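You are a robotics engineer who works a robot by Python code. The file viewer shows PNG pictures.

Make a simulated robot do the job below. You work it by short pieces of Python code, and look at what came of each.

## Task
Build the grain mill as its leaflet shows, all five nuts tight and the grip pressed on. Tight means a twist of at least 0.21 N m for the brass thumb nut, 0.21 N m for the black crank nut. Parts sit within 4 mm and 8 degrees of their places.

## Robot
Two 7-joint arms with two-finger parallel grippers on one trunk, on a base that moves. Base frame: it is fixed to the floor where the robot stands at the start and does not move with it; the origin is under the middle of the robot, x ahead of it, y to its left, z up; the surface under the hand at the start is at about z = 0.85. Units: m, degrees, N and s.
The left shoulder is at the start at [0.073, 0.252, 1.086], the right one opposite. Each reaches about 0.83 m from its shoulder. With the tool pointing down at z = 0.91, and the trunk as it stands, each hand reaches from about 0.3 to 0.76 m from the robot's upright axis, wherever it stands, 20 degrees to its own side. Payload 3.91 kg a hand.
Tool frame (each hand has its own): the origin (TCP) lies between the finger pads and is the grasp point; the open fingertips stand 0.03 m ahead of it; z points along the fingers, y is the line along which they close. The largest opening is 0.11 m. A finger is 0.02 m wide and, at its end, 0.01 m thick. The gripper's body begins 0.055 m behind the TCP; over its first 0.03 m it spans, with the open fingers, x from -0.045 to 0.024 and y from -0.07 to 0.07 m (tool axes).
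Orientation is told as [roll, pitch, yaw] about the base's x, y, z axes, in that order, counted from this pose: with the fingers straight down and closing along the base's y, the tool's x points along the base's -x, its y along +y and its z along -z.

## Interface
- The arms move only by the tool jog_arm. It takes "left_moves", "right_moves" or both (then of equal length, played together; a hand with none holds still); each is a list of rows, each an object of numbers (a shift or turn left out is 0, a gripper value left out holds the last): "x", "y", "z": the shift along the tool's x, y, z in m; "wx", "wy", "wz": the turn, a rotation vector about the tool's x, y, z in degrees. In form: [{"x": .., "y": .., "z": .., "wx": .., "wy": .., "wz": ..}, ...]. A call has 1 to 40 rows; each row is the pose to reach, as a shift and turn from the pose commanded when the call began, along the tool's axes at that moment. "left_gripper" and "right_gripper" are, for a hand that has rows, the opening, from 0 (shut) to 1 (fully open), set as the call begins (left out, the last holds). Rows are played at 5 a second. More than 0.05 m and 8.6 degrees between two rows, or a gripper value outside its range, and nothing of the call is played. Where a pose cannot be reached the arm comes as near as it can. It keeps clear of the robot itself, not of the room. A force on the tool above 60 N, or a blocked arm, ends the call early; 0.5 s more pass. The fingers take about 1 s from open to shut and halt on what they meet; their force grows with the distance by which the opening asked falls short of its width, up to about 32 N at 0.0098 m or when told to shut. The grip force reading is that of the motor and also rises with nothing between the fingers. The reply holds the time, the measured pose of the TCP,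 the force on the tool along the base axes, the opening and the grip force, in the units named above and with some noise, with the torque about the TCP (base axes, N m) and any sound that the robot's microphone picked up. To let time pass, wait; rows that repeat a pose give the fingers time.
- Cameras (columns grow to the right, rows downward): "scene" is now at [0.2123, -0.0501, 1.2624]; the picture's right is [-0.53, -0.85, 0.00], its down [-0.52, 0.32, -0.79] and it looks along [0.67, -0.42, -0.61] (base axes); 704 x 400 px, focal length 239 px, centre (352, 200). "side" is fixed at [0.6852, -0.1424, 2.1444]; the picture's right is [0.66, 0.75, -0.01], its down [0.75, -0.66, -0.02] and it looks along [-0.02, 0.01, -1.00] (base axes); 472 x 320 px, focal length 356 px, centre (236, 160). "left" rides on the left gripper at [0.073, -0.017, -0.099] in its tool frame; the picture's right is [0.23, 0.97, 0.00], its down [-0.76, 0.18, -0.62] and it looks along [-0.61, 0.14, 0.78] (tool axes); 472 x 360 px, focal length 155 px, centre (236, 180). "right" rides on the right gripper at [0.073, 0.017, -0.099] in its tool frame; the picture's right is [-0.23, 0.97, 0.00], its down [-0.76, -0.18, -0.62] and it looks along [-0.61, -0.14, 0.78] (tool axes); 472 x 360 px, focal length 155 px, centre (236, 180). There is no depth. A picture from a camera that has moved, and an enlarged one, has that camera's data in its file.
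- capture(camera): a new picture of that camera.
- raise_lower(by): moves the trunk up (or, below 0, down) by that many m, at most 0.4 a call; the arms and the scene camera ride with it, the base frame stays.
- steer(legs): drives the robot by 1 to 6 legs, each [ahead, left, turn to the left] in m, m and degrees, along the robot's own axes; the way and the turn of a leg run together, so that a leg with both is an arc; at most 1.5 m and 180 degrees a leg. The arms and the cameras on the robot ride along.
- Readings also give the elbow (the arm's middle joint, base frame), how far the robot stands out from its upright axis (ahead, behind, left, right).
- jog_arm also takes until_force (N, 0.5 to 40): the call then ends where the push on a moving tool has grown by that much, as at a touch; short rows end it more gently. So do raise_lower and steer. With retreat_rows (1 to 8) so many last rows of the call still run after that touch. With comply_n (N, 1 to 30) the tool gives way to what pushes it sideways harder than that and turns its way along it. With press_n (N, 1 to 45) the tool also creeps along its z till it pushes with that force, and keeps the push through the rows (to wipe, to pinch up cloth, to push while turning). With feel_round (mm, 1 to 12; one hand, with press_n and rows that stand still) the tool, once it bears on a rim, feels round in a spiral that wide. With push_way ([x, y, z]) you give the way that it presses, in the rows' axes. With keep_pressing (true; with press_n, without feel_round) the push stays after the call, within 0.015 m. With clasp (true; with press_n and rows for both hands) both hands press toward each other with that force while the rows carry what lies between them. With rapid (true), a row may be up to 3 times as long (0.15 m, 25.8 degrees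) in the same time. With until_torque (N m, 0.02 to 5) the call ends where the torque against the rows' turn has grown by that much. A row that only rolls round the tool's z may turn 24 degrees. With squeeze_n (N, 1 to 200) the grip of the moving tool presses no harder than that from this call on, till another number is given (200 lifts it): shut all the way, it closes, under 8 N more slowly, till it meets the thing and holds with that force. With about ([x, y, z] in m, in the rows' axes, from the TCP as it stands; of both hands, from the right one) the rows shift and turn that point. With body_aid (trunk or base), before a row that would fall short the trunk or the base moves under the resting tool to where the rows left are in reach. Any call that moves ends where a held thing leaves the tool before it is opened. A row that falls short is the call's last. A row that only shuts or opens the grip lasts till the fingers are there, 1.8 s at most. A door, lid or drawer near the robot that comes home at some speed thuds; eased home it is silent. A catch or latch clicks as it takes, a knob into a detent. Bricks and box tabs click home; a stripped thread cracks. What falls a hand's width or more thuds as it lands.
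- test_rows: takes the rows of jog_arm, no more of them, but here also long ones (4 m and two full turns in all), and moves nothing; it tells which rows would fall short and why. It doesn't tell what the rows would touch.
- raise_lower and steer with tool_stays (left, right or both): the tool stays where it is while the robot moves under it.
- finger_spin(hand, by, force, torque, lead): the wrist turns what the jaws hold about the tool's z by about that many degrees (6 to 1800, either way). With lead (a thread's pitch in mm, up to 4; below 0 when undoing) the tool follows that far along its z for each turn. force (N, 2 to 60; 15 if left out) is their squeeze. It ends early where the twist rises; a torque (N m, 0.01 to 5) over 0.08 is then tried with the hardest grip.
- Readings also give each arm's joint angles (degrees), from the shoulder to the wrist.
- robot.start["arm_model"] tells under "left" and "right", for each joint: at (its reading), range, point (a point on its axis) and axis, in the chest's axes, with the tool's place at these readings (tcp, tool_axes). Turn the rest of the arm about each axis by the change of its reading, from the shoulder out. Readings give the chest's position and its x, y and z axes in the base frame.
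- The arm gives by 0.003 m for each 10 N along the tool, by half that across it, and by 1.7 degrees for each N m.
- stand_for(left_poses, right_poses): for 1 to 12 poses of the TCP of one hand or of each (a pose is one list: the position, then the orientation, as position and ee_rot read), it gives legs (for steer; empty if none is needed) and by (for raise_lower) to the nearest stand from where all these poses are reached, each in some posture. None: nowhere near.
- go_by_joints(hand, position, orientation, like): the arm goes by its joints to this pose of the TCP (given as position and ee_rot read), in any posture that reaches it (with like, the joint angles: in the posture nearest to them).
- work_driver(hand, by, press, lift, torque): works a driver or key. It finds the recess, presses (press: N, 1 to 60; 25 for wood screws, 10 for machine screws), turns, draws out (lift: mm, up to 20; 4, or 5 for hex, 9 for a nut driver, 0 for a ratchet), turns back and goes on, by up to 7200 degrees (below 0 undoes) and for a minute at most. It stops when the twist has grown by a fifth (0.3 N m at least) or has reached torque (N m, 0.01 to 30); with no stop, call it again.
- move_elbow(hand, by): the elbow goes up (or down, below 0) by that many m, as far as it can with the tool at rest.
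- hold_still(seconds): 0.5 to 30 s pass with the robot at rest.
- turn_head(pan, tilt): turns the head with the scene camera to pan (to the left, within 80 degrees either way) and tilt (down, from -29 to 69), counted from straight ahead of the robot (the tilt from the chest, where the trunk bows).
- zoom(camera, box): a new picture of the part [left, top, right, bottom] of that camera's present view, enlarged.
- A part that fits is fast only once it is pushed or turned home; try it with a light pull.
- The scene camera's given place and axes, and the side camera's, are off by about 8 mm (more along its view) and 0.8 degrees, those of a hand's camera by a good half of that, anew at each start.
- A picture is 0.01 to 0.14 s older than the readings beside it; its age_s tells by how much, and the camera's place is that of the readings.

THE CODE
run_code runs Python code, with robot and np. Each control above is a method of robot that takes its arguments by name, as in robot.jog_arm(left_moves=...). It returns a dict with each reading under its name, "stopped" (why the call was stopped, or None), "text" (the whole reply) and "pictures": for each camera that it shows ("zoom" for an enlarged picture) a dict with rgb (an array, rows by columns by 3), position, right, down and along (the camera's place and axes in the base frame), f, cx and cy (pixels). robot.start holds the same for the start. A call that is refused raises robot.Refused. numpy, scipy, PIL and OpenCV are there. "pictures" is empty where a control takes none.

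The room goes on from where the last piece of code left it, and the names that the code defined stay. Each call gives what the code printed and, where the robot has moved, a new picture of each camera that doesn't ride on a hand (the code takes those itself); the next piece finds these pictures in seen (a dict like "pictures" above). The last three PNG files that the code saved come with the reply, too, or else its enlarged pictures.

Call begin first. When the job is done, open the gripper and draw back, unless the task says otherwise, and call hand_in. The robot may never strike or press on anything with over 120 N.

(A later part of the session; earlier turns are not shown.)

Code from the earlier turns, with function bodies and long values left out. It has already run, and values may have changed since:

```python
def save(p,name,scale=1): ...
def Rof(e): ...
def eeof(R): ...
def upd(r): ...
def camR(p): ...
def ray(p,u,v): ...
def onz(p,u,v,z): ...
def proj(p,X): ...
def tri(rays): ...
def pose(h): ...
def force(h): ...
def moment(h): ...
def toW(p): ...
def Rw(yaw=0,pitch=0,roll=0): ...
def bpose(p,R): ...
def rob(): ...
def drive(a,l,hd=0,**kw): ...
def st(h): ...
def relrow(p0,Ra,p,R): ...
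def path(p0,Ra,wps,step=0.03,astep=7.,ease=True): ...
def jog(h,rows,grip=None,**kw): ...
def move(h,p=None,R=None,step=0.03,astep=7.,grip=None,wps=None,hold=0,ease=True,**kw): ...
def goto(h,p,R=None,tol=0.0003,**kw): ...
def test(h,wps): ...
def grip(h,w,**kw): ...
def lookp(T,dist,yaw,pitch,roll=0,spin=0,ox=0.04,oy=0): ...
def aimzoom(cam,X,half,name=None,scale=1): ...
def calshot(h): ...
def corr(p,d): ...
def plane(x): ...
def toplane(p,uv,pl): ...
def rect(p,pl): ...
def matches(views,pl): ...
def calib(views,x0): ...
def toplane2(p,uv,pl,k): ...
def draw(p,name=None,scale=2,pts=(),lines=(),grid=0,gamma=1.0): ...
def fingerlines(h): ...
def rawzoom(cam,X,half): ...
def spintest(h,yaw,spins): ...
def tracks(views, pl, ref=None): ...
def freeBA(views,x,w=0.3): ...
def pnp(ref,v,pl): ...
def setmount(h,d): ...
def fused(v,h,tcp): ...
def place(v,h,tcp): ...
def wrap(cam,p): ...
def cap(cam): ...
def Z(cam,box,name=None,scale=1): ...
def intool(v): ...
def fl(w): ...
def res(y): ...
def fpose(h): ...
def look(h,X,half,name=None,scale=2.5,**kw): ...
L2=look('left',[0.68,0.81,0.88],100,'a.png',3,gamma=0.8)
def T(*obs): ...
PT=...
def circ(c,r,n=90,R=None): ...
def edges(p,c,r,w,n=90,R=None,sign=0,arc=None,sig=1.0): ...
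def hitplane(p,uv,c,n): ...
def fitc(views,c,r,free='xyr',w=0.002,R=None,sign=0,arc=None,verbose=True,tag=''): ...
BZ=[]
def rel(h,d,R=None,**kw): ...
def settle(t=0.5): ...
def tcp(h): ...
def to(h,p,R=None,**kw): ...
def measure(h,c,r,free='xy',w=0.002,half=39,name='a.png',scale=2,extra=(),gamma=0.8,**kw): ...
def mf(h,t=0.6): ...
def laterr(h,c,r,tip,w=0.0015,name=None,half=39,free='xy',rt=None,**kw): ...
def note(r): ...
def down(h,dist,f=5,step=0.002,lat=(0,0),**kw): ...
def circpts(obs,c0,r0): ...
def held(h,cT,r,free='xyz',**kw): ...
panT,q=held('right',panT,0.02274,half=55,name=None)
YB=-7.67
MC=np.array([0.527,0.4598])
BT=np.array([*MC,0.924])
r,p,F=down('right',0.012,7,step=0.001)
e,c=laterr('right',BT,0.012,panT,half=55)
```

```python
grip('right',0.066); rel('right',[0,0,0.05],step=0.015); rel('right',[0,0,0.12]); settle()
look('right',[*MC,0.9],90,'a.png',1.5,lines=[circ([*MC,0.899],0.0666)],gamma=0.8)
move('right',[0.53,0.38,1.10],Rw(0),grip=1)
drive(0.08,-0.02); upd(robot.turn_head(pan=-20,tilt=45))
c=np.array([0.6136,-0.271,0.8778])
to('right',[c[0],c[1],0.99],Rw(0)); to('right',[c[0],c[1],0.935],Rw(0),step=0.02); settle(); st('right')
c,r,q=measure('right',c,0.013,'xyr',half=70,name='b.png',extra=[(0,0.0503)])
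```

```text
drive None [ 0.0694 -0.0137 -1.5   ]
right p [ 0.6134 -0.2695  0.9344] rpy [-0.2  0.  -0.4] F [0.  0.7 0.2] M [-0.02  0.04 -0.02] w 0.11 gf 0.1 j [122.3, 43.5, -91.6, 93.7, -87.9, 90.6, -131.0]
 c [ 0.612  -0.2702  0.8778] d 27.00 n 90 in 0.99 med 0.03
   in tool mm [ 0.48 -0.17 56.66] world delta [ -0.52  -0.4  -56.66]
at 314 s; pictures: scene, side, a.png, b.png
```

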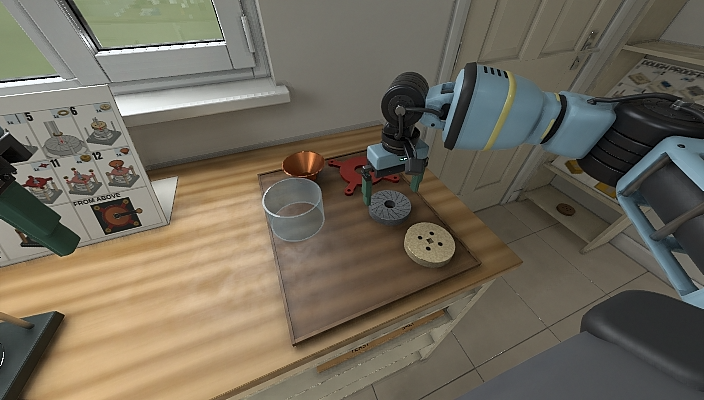

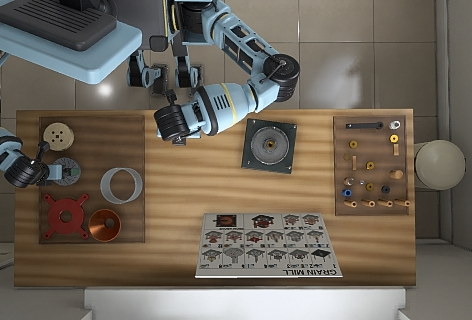

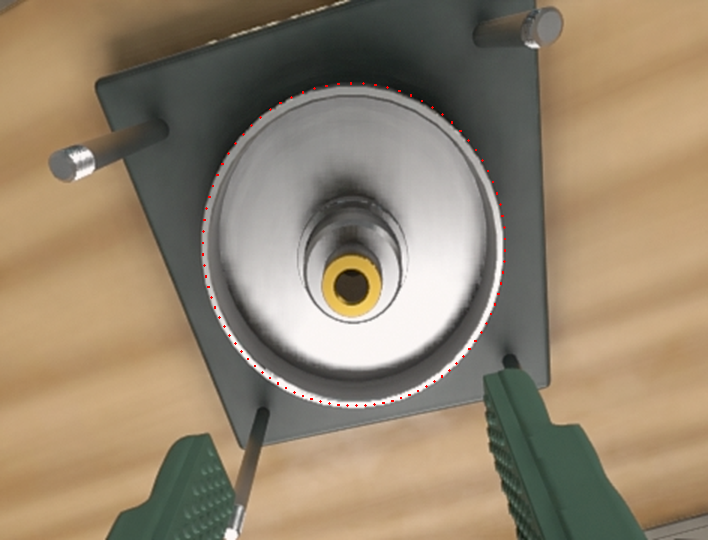

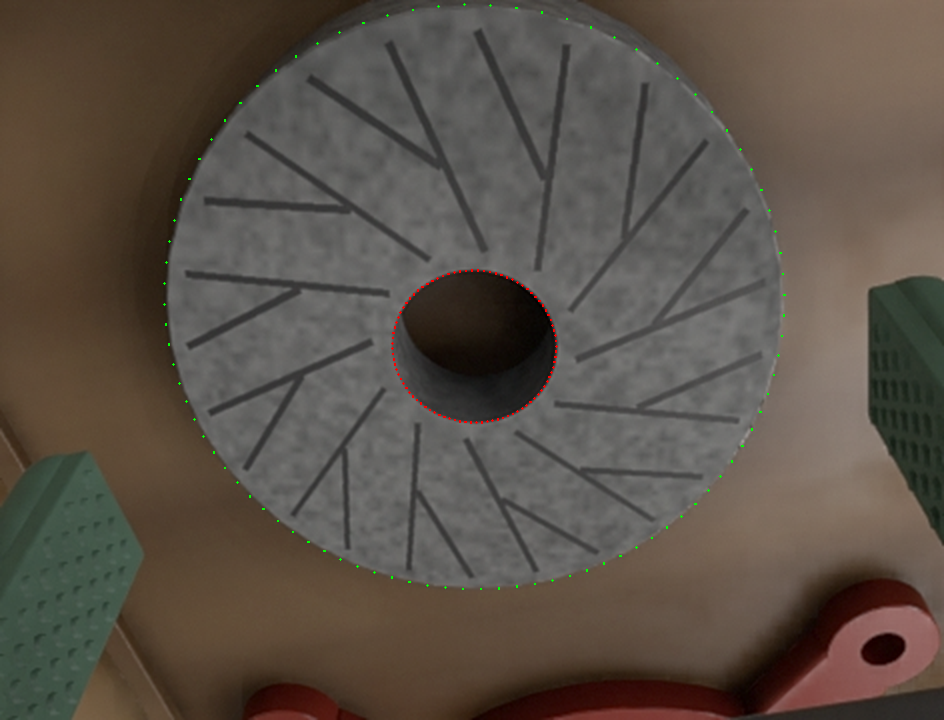

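```python
d=c-q['tcp'][0]
rel('right',[d[0],d[1],d[2]+0.036],Rw(0),step=0.012); settle()
c,r,q=measure('right',c,0.0135,'xyr',half=50,name=None); d=c-q['tcp'][0]
r,p,F=down('right',-(d[2]+0.0145),4,step=0.003,lat=d[:2])
c,r,q=measure('right',c,0.0135,'xyr',half=50,name=None); d=c-q['tcp'][0]
if np.abs(d[:2]).max()>0.0012:
    rel('right',[d[0],d[1],0]); settle(); c,r,q=measure('right',c,0.0135,'xyr',half=50,name=None)
grip('right',0,squeeze_n=200); settle(); st('right')
c,r,q=measure('right',c,0.0135,'xyz',half=50,name=None); bedT=q['tcp'][1].T@(c-q['tcp'][0])
rel('right',[0,0,0.04],step=0.01); print(mf('right',1)); st('right')
bedT,q=held('right',bedT,0.0135,half=90,name='a.png',extra=[(0,0.0503)])
rel('right',[0,0,0.15]); st('right')
```

```text
c [ 0.6124 -0.2701  0.8778] d 27.13 n 90 in 1.00 med 0.02
   in tool mm [ 0.53 -0.68 35.  ] world delta [ -0.45  -0.54 -35.  ]
   down: stopped False tcp [ 0.6129 -0.2717  0.8918] F [ 0.1 -0.   0.1] M [-0.02 -0.01  0.  ]
 c [ 0.613  -0.2704  0.8778] d 27.03 n 90 in 0.98 med 0.02
   in tool mm [-0.04  1.2  14.02] world delta [  0.07   1.27 -14.02]
 c [ 0.6119 -0.2696  0.8778] d 27.19 n 90 in 1.00 med 0.02
   in tool mm [-0.82 -0.55 14.74] world delta [  0.85  -0.47 -14.74]
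right p [ 0.6114 -0.2692  0.8918] rpy [ 0.3 -0.2  0.3] F [-0.1 -0.8 -0.3] M [0.01 0.02 0.  ] w 0.0998 gf 31.5 j [119.7, 43.8, -95.1, 94.1, -89.9, 85.0, -131.3]
 c [ 0.6114 -0.2691  0.8785] d 27.00 n 90 in 1.00 med 0.02
   in tool mm [-0.3   0.03 13.91] world delta [  0.33   0.1  -13.91]
[-0.1728  0.1677 -3.74  ]
right p [ 0.6136 -0.2686  0.9313] rpy [ 0.3 -0.1  0.3] F [ 0.   0.6 -3.9] M [ 0.02  0.02 -0.04] w 0.0998 gf 31.8 j [122.9, 43.9, -92.9, 94.4, -87.3, 89.2, -131.2]
 c [ 0.6126 -0.2695  0.9176] d 27.00 n 90 in 0.93 med 0.03
   in tool mm [-0.5   0.01 14.25] world delta [  0.52   0.09 -14.25]
right p [ 0.6142 -0.2699  1.0825] rpy [ 0.3 -0.1  0.3] F [-1.  -0.2 -3.9] M [0.01 0.01 0.01] w 0.0998 gf 32.0 j [134.9, 40.3, -86.6, 86.5, -78.2, 104.1, -133.7]
at 324 s; pictures: scene, side, a.png
```

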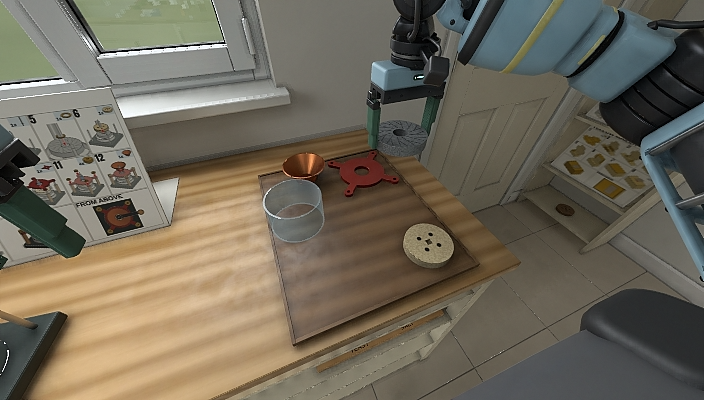

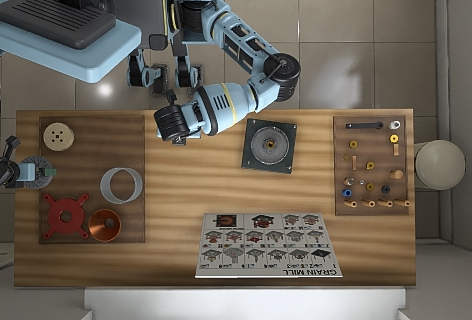

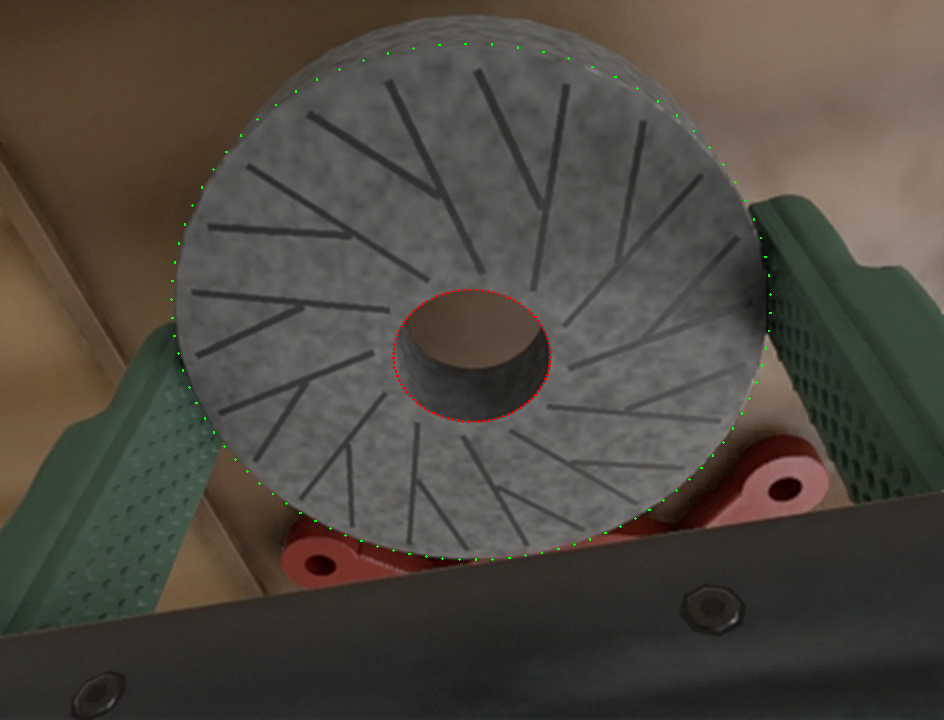

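```python
move('right',[0.53,-0.2,1.085],Rw(0))
drive(0.08,0.60); upd(robot.turn_head(pan=-10,tilt=50))
to('right',[*MC,1.06],Rw(YB)); 
to('right',[*MC,0.966],Rw(YB),step=0.015); settle(); st('right')
bedT,q=held('right',bedT,0.0135,half=39,name=None)
e,c=laterr('right',BT,0.0074,bedT,name='a.png',rt=0.0135,w=0.0015)
e,c=laterr('right',[*MC,0.899],0.0665,bedT,name='b.png',rt=0.0135,half=110,w=0.0015,arc=[(100,260)])
```

```text
drive None [0.0726 0.5898 0.1   ]
right p [0.5266 0.4607 0.9627] rpy [ 0.   0.3 -7.6] F [ 0.5 -0.7 -3.5] M [-0.02 -0.01 -0.01] w 0.0998 gf 32.3 j [124.1, 35.4, -90.0, 111.9, -84.4, 91.5, -95.8]
 c [0.5262 0.4603 0.9495] d 27.00 n 90 in 1.00 med 0.03
   in tool mm [-0.35  0.03 14.  ] world delta [  0.28  -0.03 -14.  ]
 c [0.5271 0.4595 0.924 ] d 14.80 n 71 in 0.80 med 0.08
   target - tip mm [  0.94  -0.87 -25.48]
 c [0.5267 0.4594 0.899 ] d 133.00 n 40 in 0.90 med 0.09
   target - tip mm [  0.53  -0.95 -50.48]
at 337 s; pictures: scene, side, a.png, b.png
```

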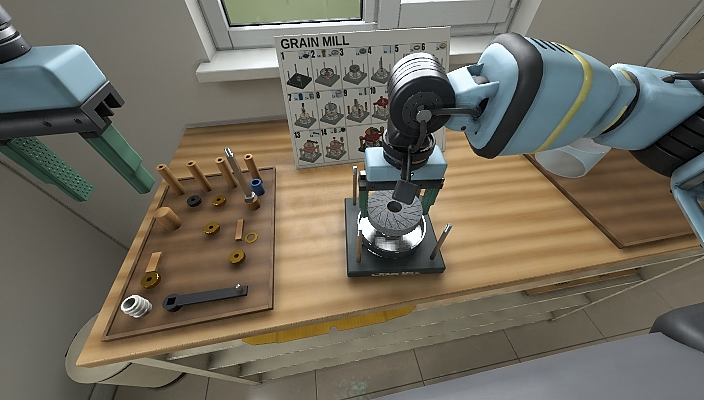

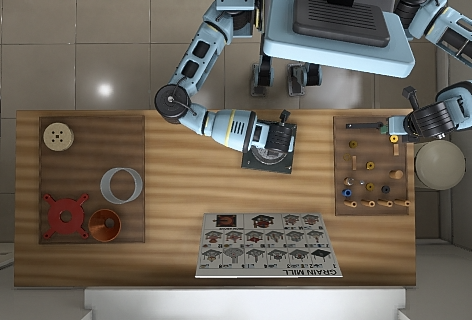

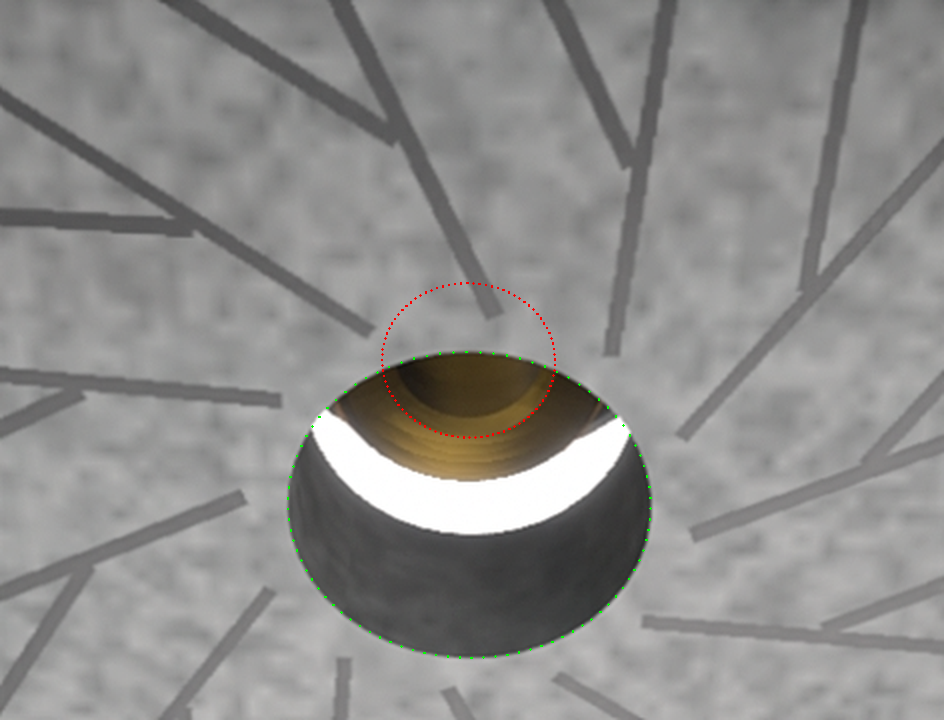

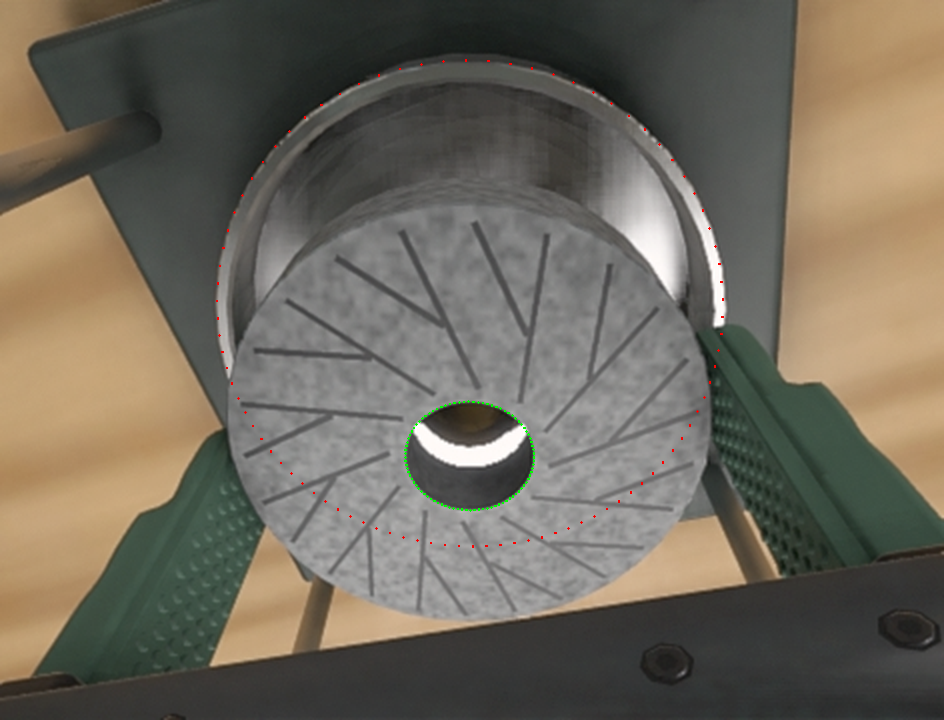

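```python
r,p,F=down('right',0.012,5,step=0.0015,lat=[0.0007,-0.0009])
e,c=laterr('right',BT,0.012,bedT,name='a.png',rt=0.0135,w=0.0012); print('stone bottom',p[2]-0.034)
if not r['stopped']:
    r,p,F=down('right',0.016,7,step=0.0015,lat=e[:2]*0.5); print('stone bottom',p[2]-0.034)
    e,c=laterr('right',BT,0.012,bedT,name='a.png',rt=0.0135,w=0.0012)
```

```text
down: stopped False tcp [0.5277 0.4601 0.9524] F [ 0.3  0.2 -3.5] M [ 0.    0.01 -0.01]
 c [0.5273 0.4598 0.924 ] d 24.00 n 65 in 0.80 med 0.08
   target - tip mm [ -0.71  -0.24 -14.41]
stone bottom 0.9184079869733818
  >> stopped in row 11 (right hand): force
   down: stopped True tcp [0.5269 0.4593 0.94  ] F [-0.4  0.9 -3.1] M [ 0.08  0.02 -0.01]
stone bottom 0.906021910496271
 c [0.5268 0.4597 0.924 ] d 24.00 n 90 in 0.88 med 0.11
   target - tip mm [-0.43  0.41 -2.02]
at 343 s; pictures: scene, side, a.png
```

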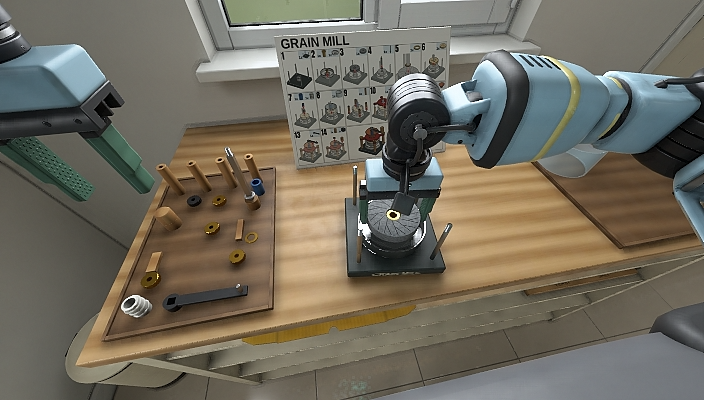

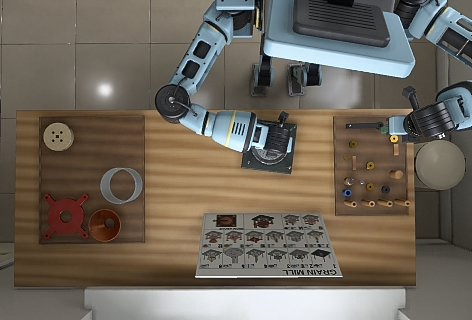

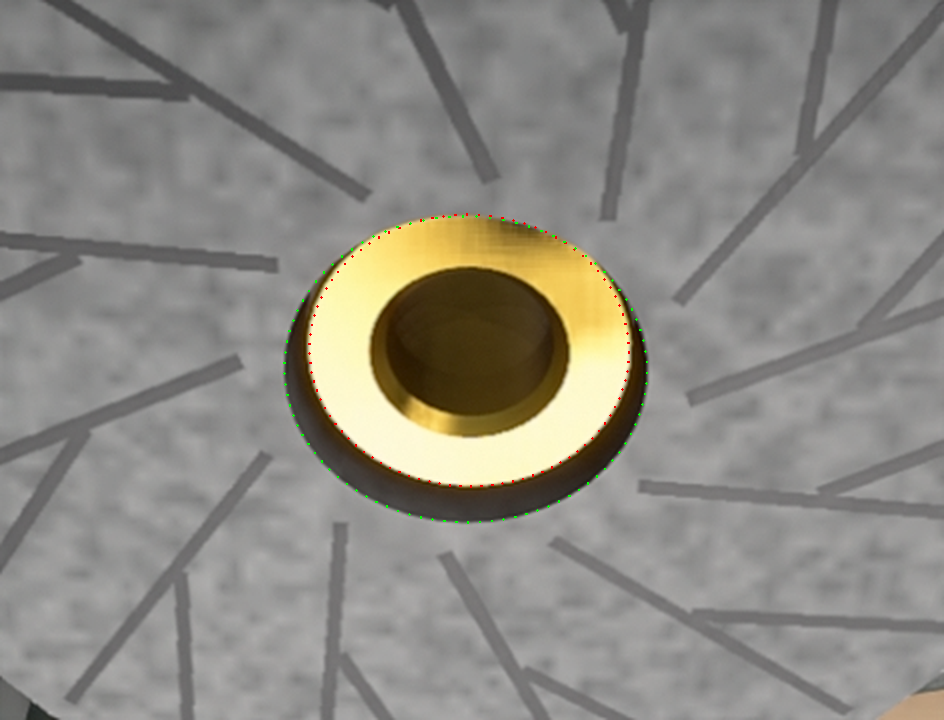

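```python
grip('right',0.11); rel('right',[0,0,0.04],step=0.015); rel('right',[0,0,0.12]); settle()
measure('right',[*MC,0.926],0.05,'xyr',half=80,name=None)
move('right',[0.50,0.25,1.13],Rw(0))
c=PT['shaft']
to('left',[c[0],c[1],1.12],Rw(0),grip=0.04/0.11); to('left',[c[0]+0.0,c[1],1.065],Rw(0),step=0.02); settle(); st('left')
q=look('left',c-[0,0,0.03],55,'a.png',2.5,gamma=0.7,lines=[circ(c,0.004),circ(PT['collar'],0.012)])
q2=look('left',PT['collar'],39,'b.png',1.5,gamma=0.7)
```

```text
c [0.5274 0.4593 0.926 ] d 99.89 n 90 in 0.74 med 0.12
   in tool mm [ -2.11  -1.11 174.35] world delta [   1.08   -1.09 -174.35]
left p [0.6523 0.7432 1.0623] rpy [ 0.4 -0.1  0.1] F [0.9 0.  1.7] M [-0.01 -0.01  0.02] w 0.0404 gf 0.1 j [135.9, 25.3, -91.8, 75.5, 103.1, -99.1, 50.9]
at 353 s; pictures: scene, side, a.png, b.png
```

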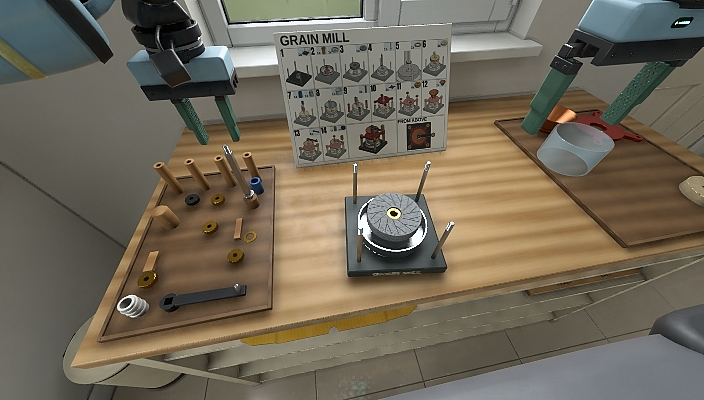

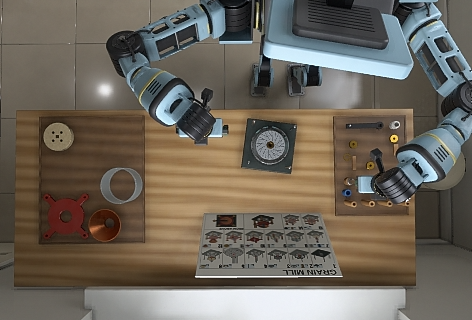

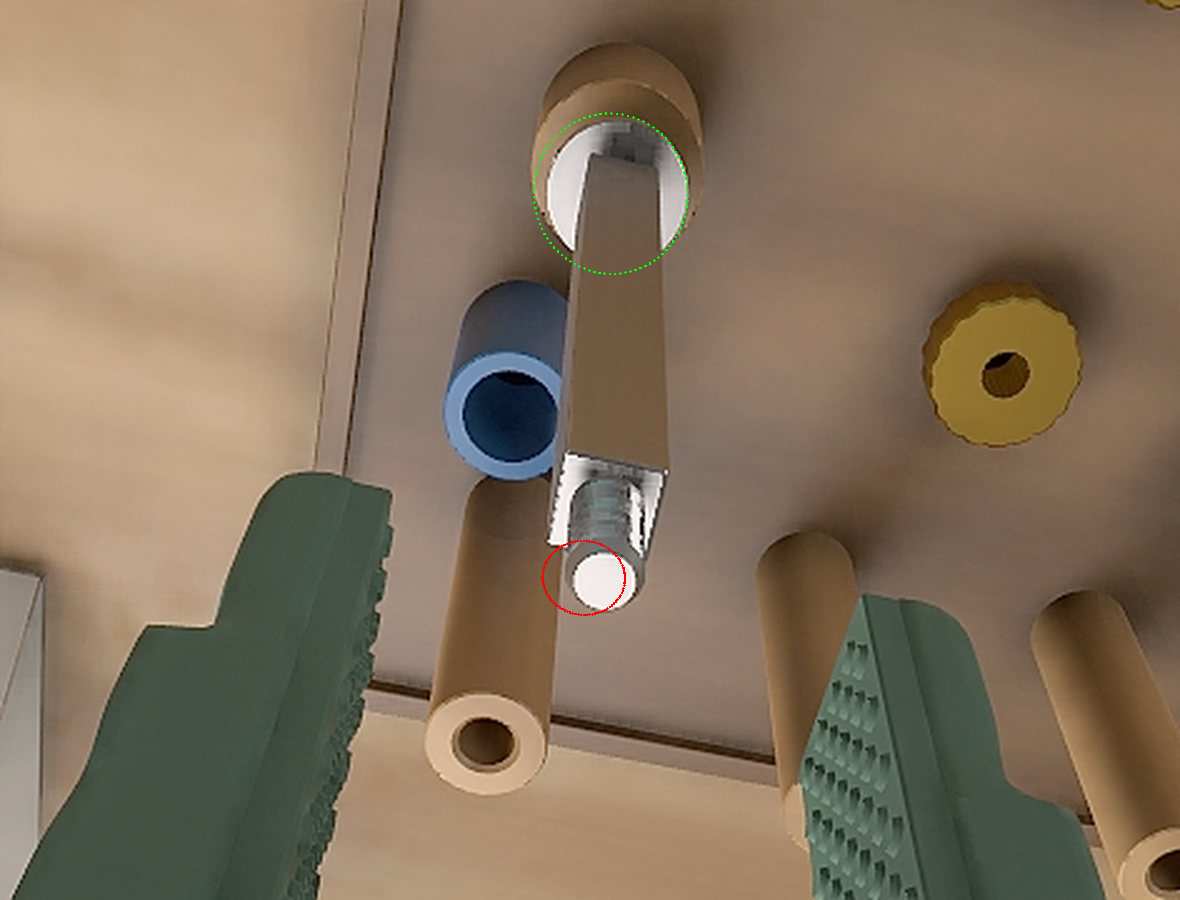

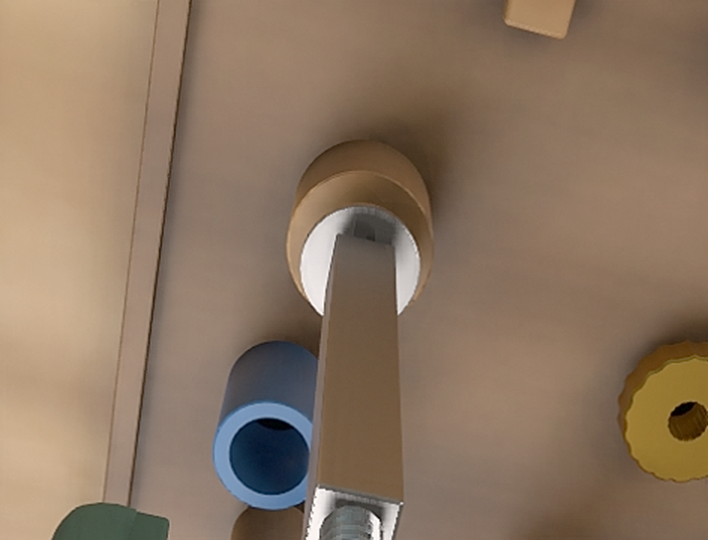

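```python
a1=T((q,2.5,566,453),(L2,3,259,255)); a2=T((q,2.5,669,472),(L2,3,331,276)); print(a1,a2)
zs=(a1[2]+a2[2])/2; a1=onz(q,566/2.5,453/2.5,zs); a2=onz(q,669/2.5,472/2.5,zs); a3=onz(q,547/2.5,543/2.5,zs)
print(np.linalg.norm(a2-a1),np.linalg.norm(a3-a1),np.degrees(np.arctan2(-(a2-a1)[0],(a2-a1)[1])),(a2+a3)/2)
ct,rt=fitc(q,onz(q,604/2.5,581/2.5,1.0197),0.003,'xyr',w=0.0008)
cc,rc=fitc(q2,PT['collar']+[0,0.001,0],0.011,'xyr',w=0.0015,arc=[(60,300)])
to('left',[ct[0],ct[1],1.0],Rw(0),step=0.012); settle()
cc,rc,q=measure('left',cc,rc,'xy',arc=[(60,300)],w=0.0015,half=60,scale=2.5,name=None)
draw(q,'a.png',2.5,lines=[circ(cc,rc),circ(ct,rt)],gamma=0.7)
```

```text
[0.6492 0.7372 1.0049] [0.6489 0.7477 1.0051]
0.0106954026308993 0.010283357919883966 2.2378164759486467 [0.6537 0.743  1.005 ]
 c [0.6544 0.7431 1.0197] d 6.07 n 90 in 1.00 med 0.03
 c [0.6539 0.7433 0.8938] d 21.75 n 61 in 0.72 med 0.12
 c [0.6555 0.741  0.8938] d 21.75 n 61 in 0.89 med 0.09
   in tool mm [  1.27  -0.34 106.92] world delta [  -1.03   -0.58 -106.93]
at 356 s; pictures: scene, side, a.png
```

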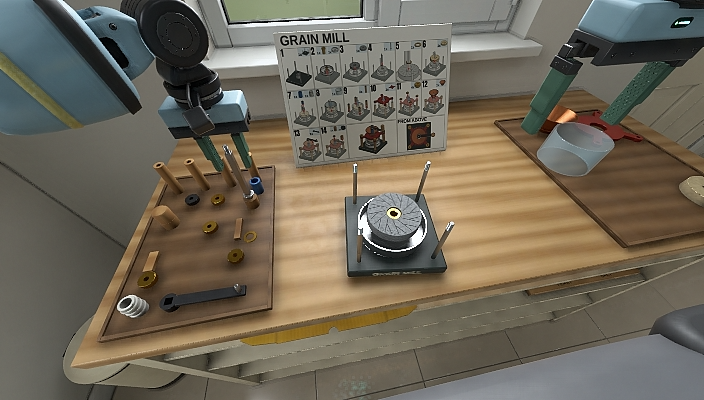

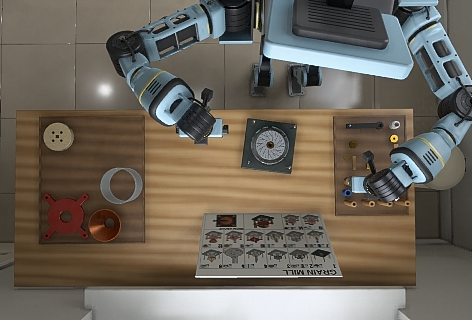

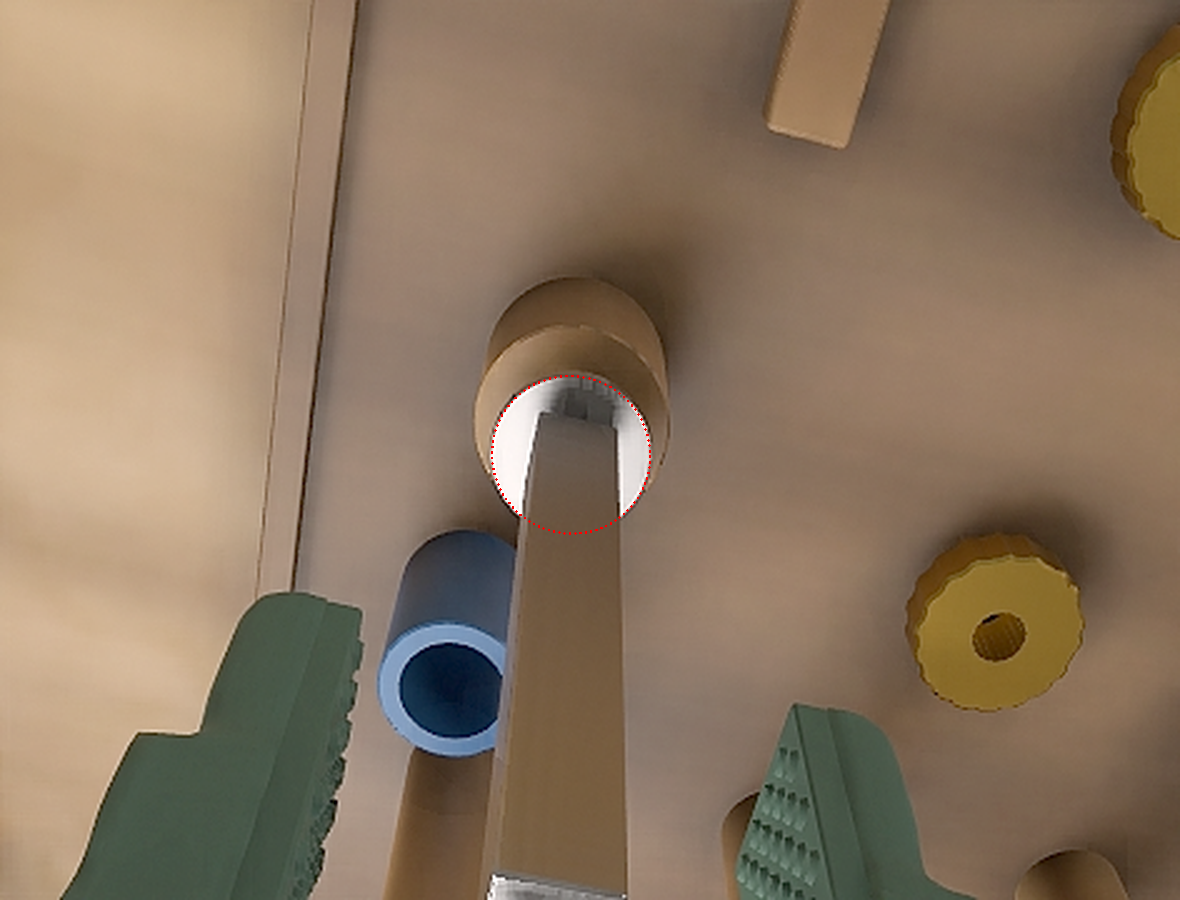

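```python
rel('left',[-0.0008,-0.0005,-0.012]); settle()
cc,rc,q=measure('left',cc,rc,'xy',arc=[(60,300)],w=0.002,name=None)
grip('left',0,squeeze_n=200); print(mf('left')); st('left')
cc,rc,q=measure('left',cc,rc,'xy',arc=[(60,300)],w=0.002,name=None); colT=q['tcp'][1].T@(cc-q['tcp'][0])
r,p,F=down('left',-0.045,10,step=0.003) if False else (None,None,None)
p0,R=pose('left'); r=jog('left',[relrow(p0,R,p0+[0,0,0.003*(i+1)],R) for i in range(15)],until_force=10); print(mf('left')); st('left')
colT,q=held('left',colT,rc,free='xy',arc=[(60,300)],name='a.png')
look('scene',cc+[0,0,0.06],58,'b.png',1.5)
```

```text
c [0.6558 0.7416 0.8938] d 21.75 n 61 in 0.79 med 0.10
   in tool mm [ 0.52  0.33 95.16] world delta [ -0.32  -0.03 -95.16]
[-0.1506 -0.0252  0.25  ]
left p [0.6558 0.7414 0.9899] rpy [-0.1 -0.2  0.1] F [ 0.8 -0.3  0. ] M [-0.03  0.   -0.05] w 0.0105 gf 32.1 j [128.8, 27.1, -93.0, 79.7, 98.2, -92.8, 52.5]
 c [0.6559 0.7415 0.8938] d 21.75 n 61 in 0.87 med 0.10
   in tool mm [ 0.55  0.14 95.3 ] world delta [ -0.25  -0.12 -95.3 ]
[-0.0731  0.1751 -1.42  ]
left p [0.656  0.7412 1.0346] rpy [-0.2  0.   0.1] F [ 0.1 -0.4 -1.2] M [-0.02 -0.01 -0.01] w 0.0105 gf 32.1 j [132.0, 26.2, -90.5, 77.4, 100.3, -97.4, 51.8]
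 c [0.6553 0.7407 0.9391] d 21.75 n 61 in 0.80 med 0.08
   in tool mm [ 0.47  0.06 95.3 ] world delta [ -0.34  -0.31 -95.3 ]
at 362 s; pictures: scene, side, a.png, b.png
```

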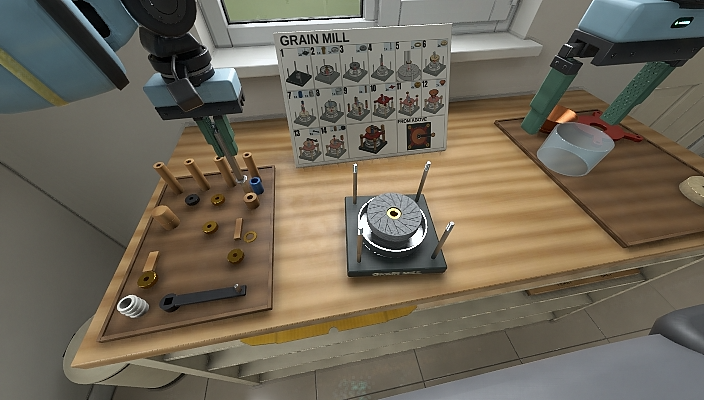

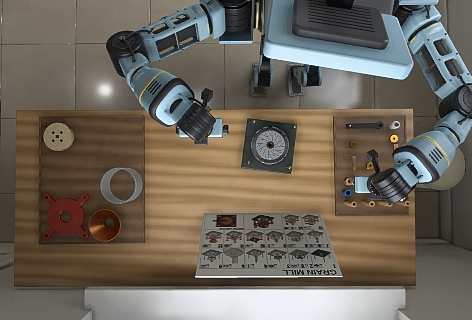

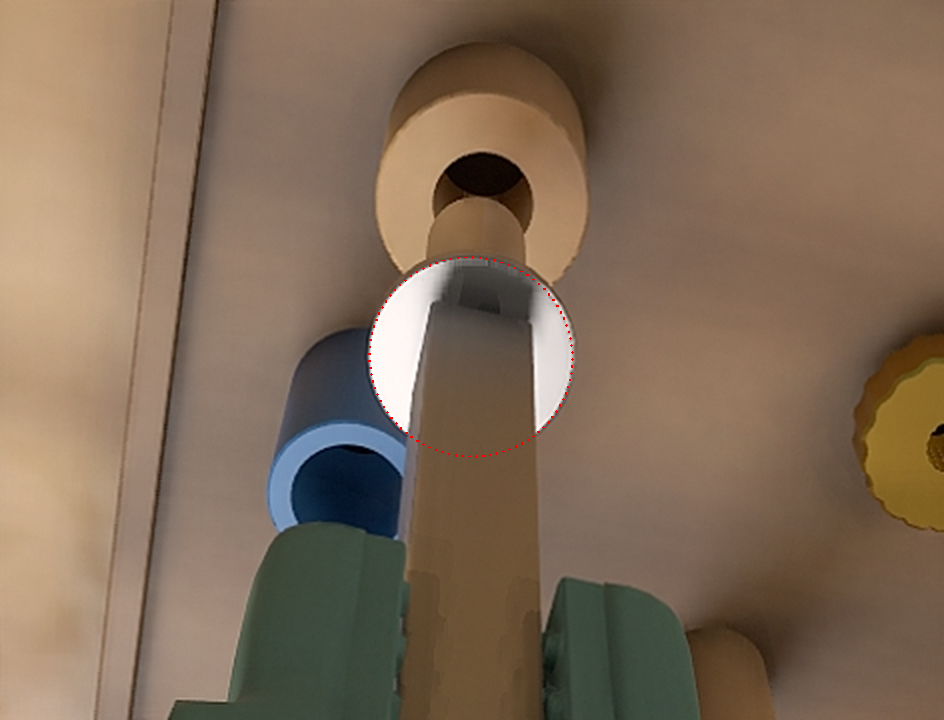

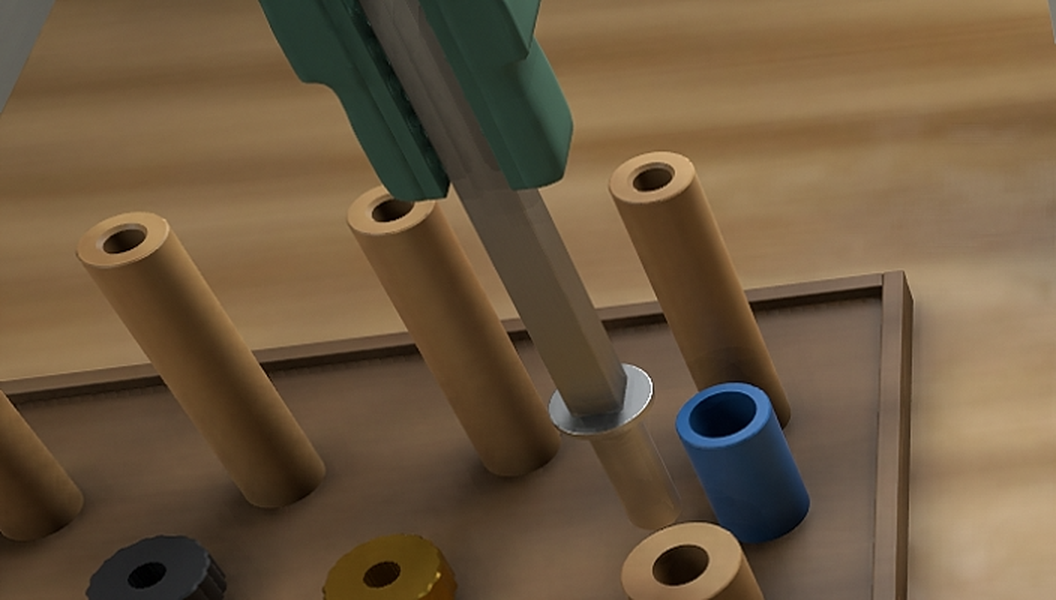

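```python
move('left',wps=[([0.655,0.741,1.15],Rw(0)),([*MC,1.15],Rw(YB))])
to('left',[*MC,1.075],Rw(YB),step=0.015); settle(); st('left')
colT,q=held('left',colT,rc,free='xy',arc=[(60,300)],name=None)
tip=np.array([colT[0]*1.2,colT[1]*1.2,0.129])
STH=np.array([*MC,0.926])
e,c=laterr('left',STH,0.0135,tip,name='a.png',rt=0.0055,arc=[(60,300)])
e2,c=laterr('left',BT,0.0074,tip,arc=[(60,300)],w=0.001)
```

```text
>> left hand out of reach, approached as far as the arm can: row 18 (row 18: the arm would meet the robot's body; short by 0.01 m and 0.0 degrees)
  >> left hand out of reach, approached as far as the arm can: row 3 (row 3: the arm would meet the robot's body; short by 0.006 m and 0.0 degrees)
left p [0.5329 0.4742 1.1311] rpy [ 0.   0.  -7.4] F [ 0.4  0.5 -1.2] M [ 0.01 -0.01  0.03] w 0.0105 gf 32.2 j [147.6, -9.7, -90.1, 62.4, 117.4, -98.4, 66.6]
 c [0.5321 0.4739 1.0359] d 21.75 n 61 in 0.87 med 0.09
   in tool mm [ 0.64  0.18 95.3 ] world delta [ -0.64   0.15 -95.3 ]
 c [0.5282 0.46   0.926 ] d 27.00 n 61 in 1.00 med 0.05
   target - tip mm [ -3.77 -13.93 -76.19]
 c [0.5276 0.4605 0.924 ] d 14.80 n 61 in 1.00 med 0.08
   target - tip mm [ -4.31 -13.41 -78.19]
at 368 s; pictures: scene, side, a.png
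```

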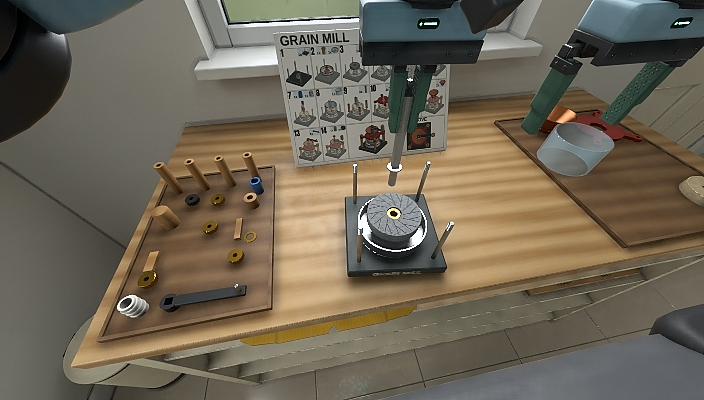

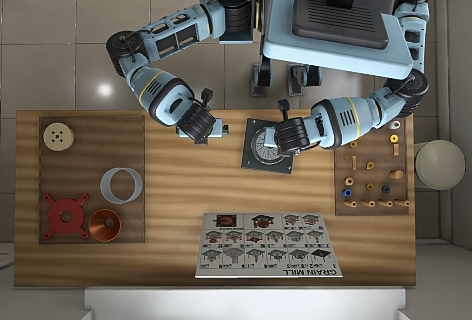

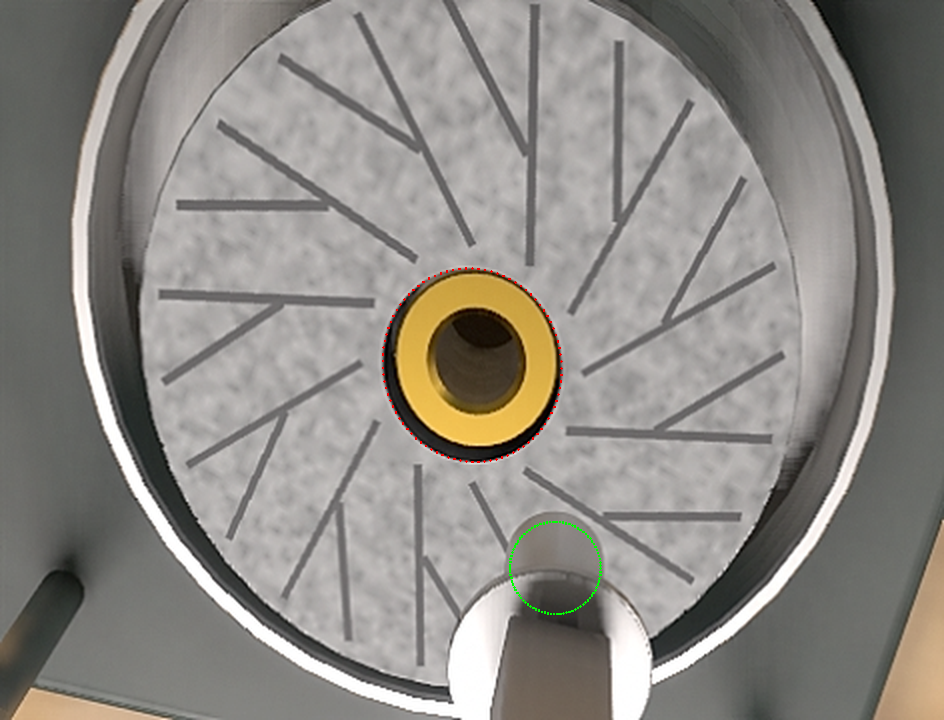

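```python
drive(0.075,0.42,tool_stays='left'); upd(robot.turn_head(pan=10,tilt=50)); st('left')
print(test('left',[([*MC,1.15],Rw(YB)),([*MC,1.0],Rw(YB))]))
to('left',[*MC,1.075],Rw(YB),step=0.015); settle(); st('left')
colT,q=held('left',colT,rc,free='xy',arc=[(60,300)],name=None)
tip=np.array([colT[0]*1.2,colT[1]*1.2,0.131])
e,c=laterr('left',BT,0.0074,tip,arc=[(60,300)],w=0.002,name='a.png',rt=0.0057)
```

```text
drive None [ 0.0729  0.4233 -0.1   ]
left p [0.5322 0.4793 1.1321] rpy [ 0.   0.  -7.4] F [-1.1 -0.9 -1.8] M [ 0.02 -0.02 -0.01] w 0.0105 gf 32.0 j [146.9, 20.0, -89.4, 92.6, 116.9, -98.6, 67.4]
every row is in reach
left p [0.5279 0.4589 1.0729] rpy [ 0.   0.  -7.4] F [-0.4 -0.3 -1.1] M [0.02 0.02 0.01] w 0.0105 gf 32.4 j [141.8, 18.5, -91.5, 97.2, 112.3, -93.0, 71.5]
 c [0.5267 0.4594 0.9779] d 21.75 n 61 in 0.87 med 0.08
   in tool mm [ 0.65  0.12 95.3 ] world delta [ -0.63   0.16 -95.3 ]
 c [0.5269 0.4597 0.924 ] d 14.80 n 61 in 1.00 med 0.05
   target - tip mm [  0.3    0.26 -18.25]
at 375 s; pictures: scene, side, a.png
```

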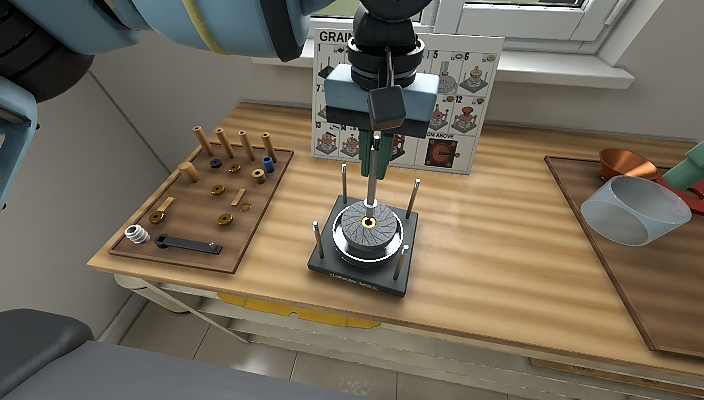

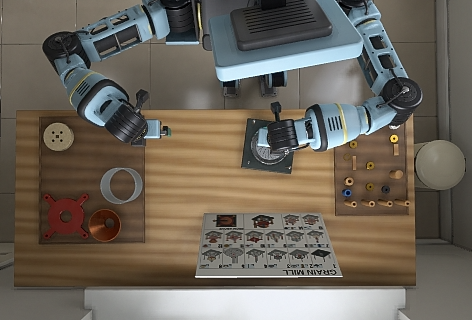

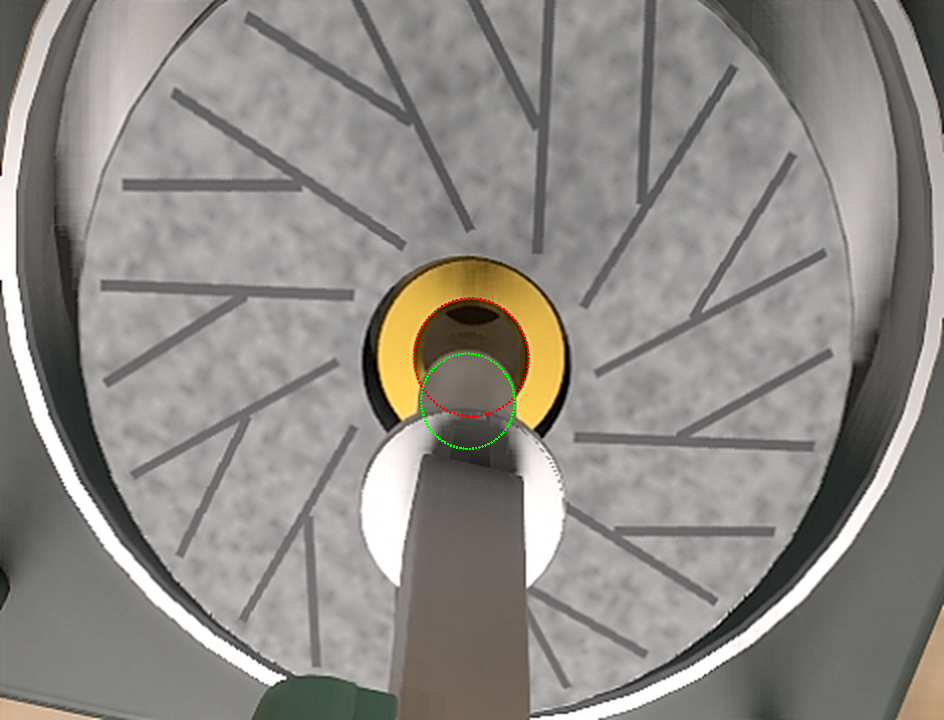

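```python
r,p,F=down('left',0.014,4,step=0.003,lat=e[:2])
e,c=laterr('left',BT,0.0074,tip,arc=[(80,280)],w=0.0012)
r,p,F=down('left',0.014,5,step=0.002,lat=e[:2]*0.8); print('tip z',p[2]-0.131)
e,c=laterr('left',STH,0.0135,tip,arc=[(80,280)],w=0.0012,name='a.png',rt=0.0057)
if not r['stopped']:
    r,p,F=down('left',0.035,7,step=0.002); print('collar top z',p[2]-0.0953)
    look('left',STH,39,'a.png',2)
```

```text
down: stopped False tcp [0.5276 0.4597 1.0602] F [-0.2  0.2 -1.2] M [-0.03  0.02  0.02]
 c [0.5273 0.4601 0.924 ] d 14.80 n 51 in 0.98 med 0.05
   target - tip mm [ 0.42  0.26 -5.2 ]
   down: stopped False tcp [0.5275 0.46   1.0462] F [ 0.6  0.3 -1.4] M [-0.   -0.07 -0.02]
tip z 0.9152491028610767
 c [0.5276 0.4592 0.926 ] d 27.00 n 51 in 0.92 med 0.08
   target - tip mm [ 0.63 -0.86 10.75]
  >> stopped in row 17 (left hand): force
   down: stopped True tcp [0.5277 0.4592 1.0188] F [0.3 0.3 0. ] M [0.   0.01 0.01]
collar top z 0.9234989823536939
at 384 s; pictures: scene, side, a.png
```

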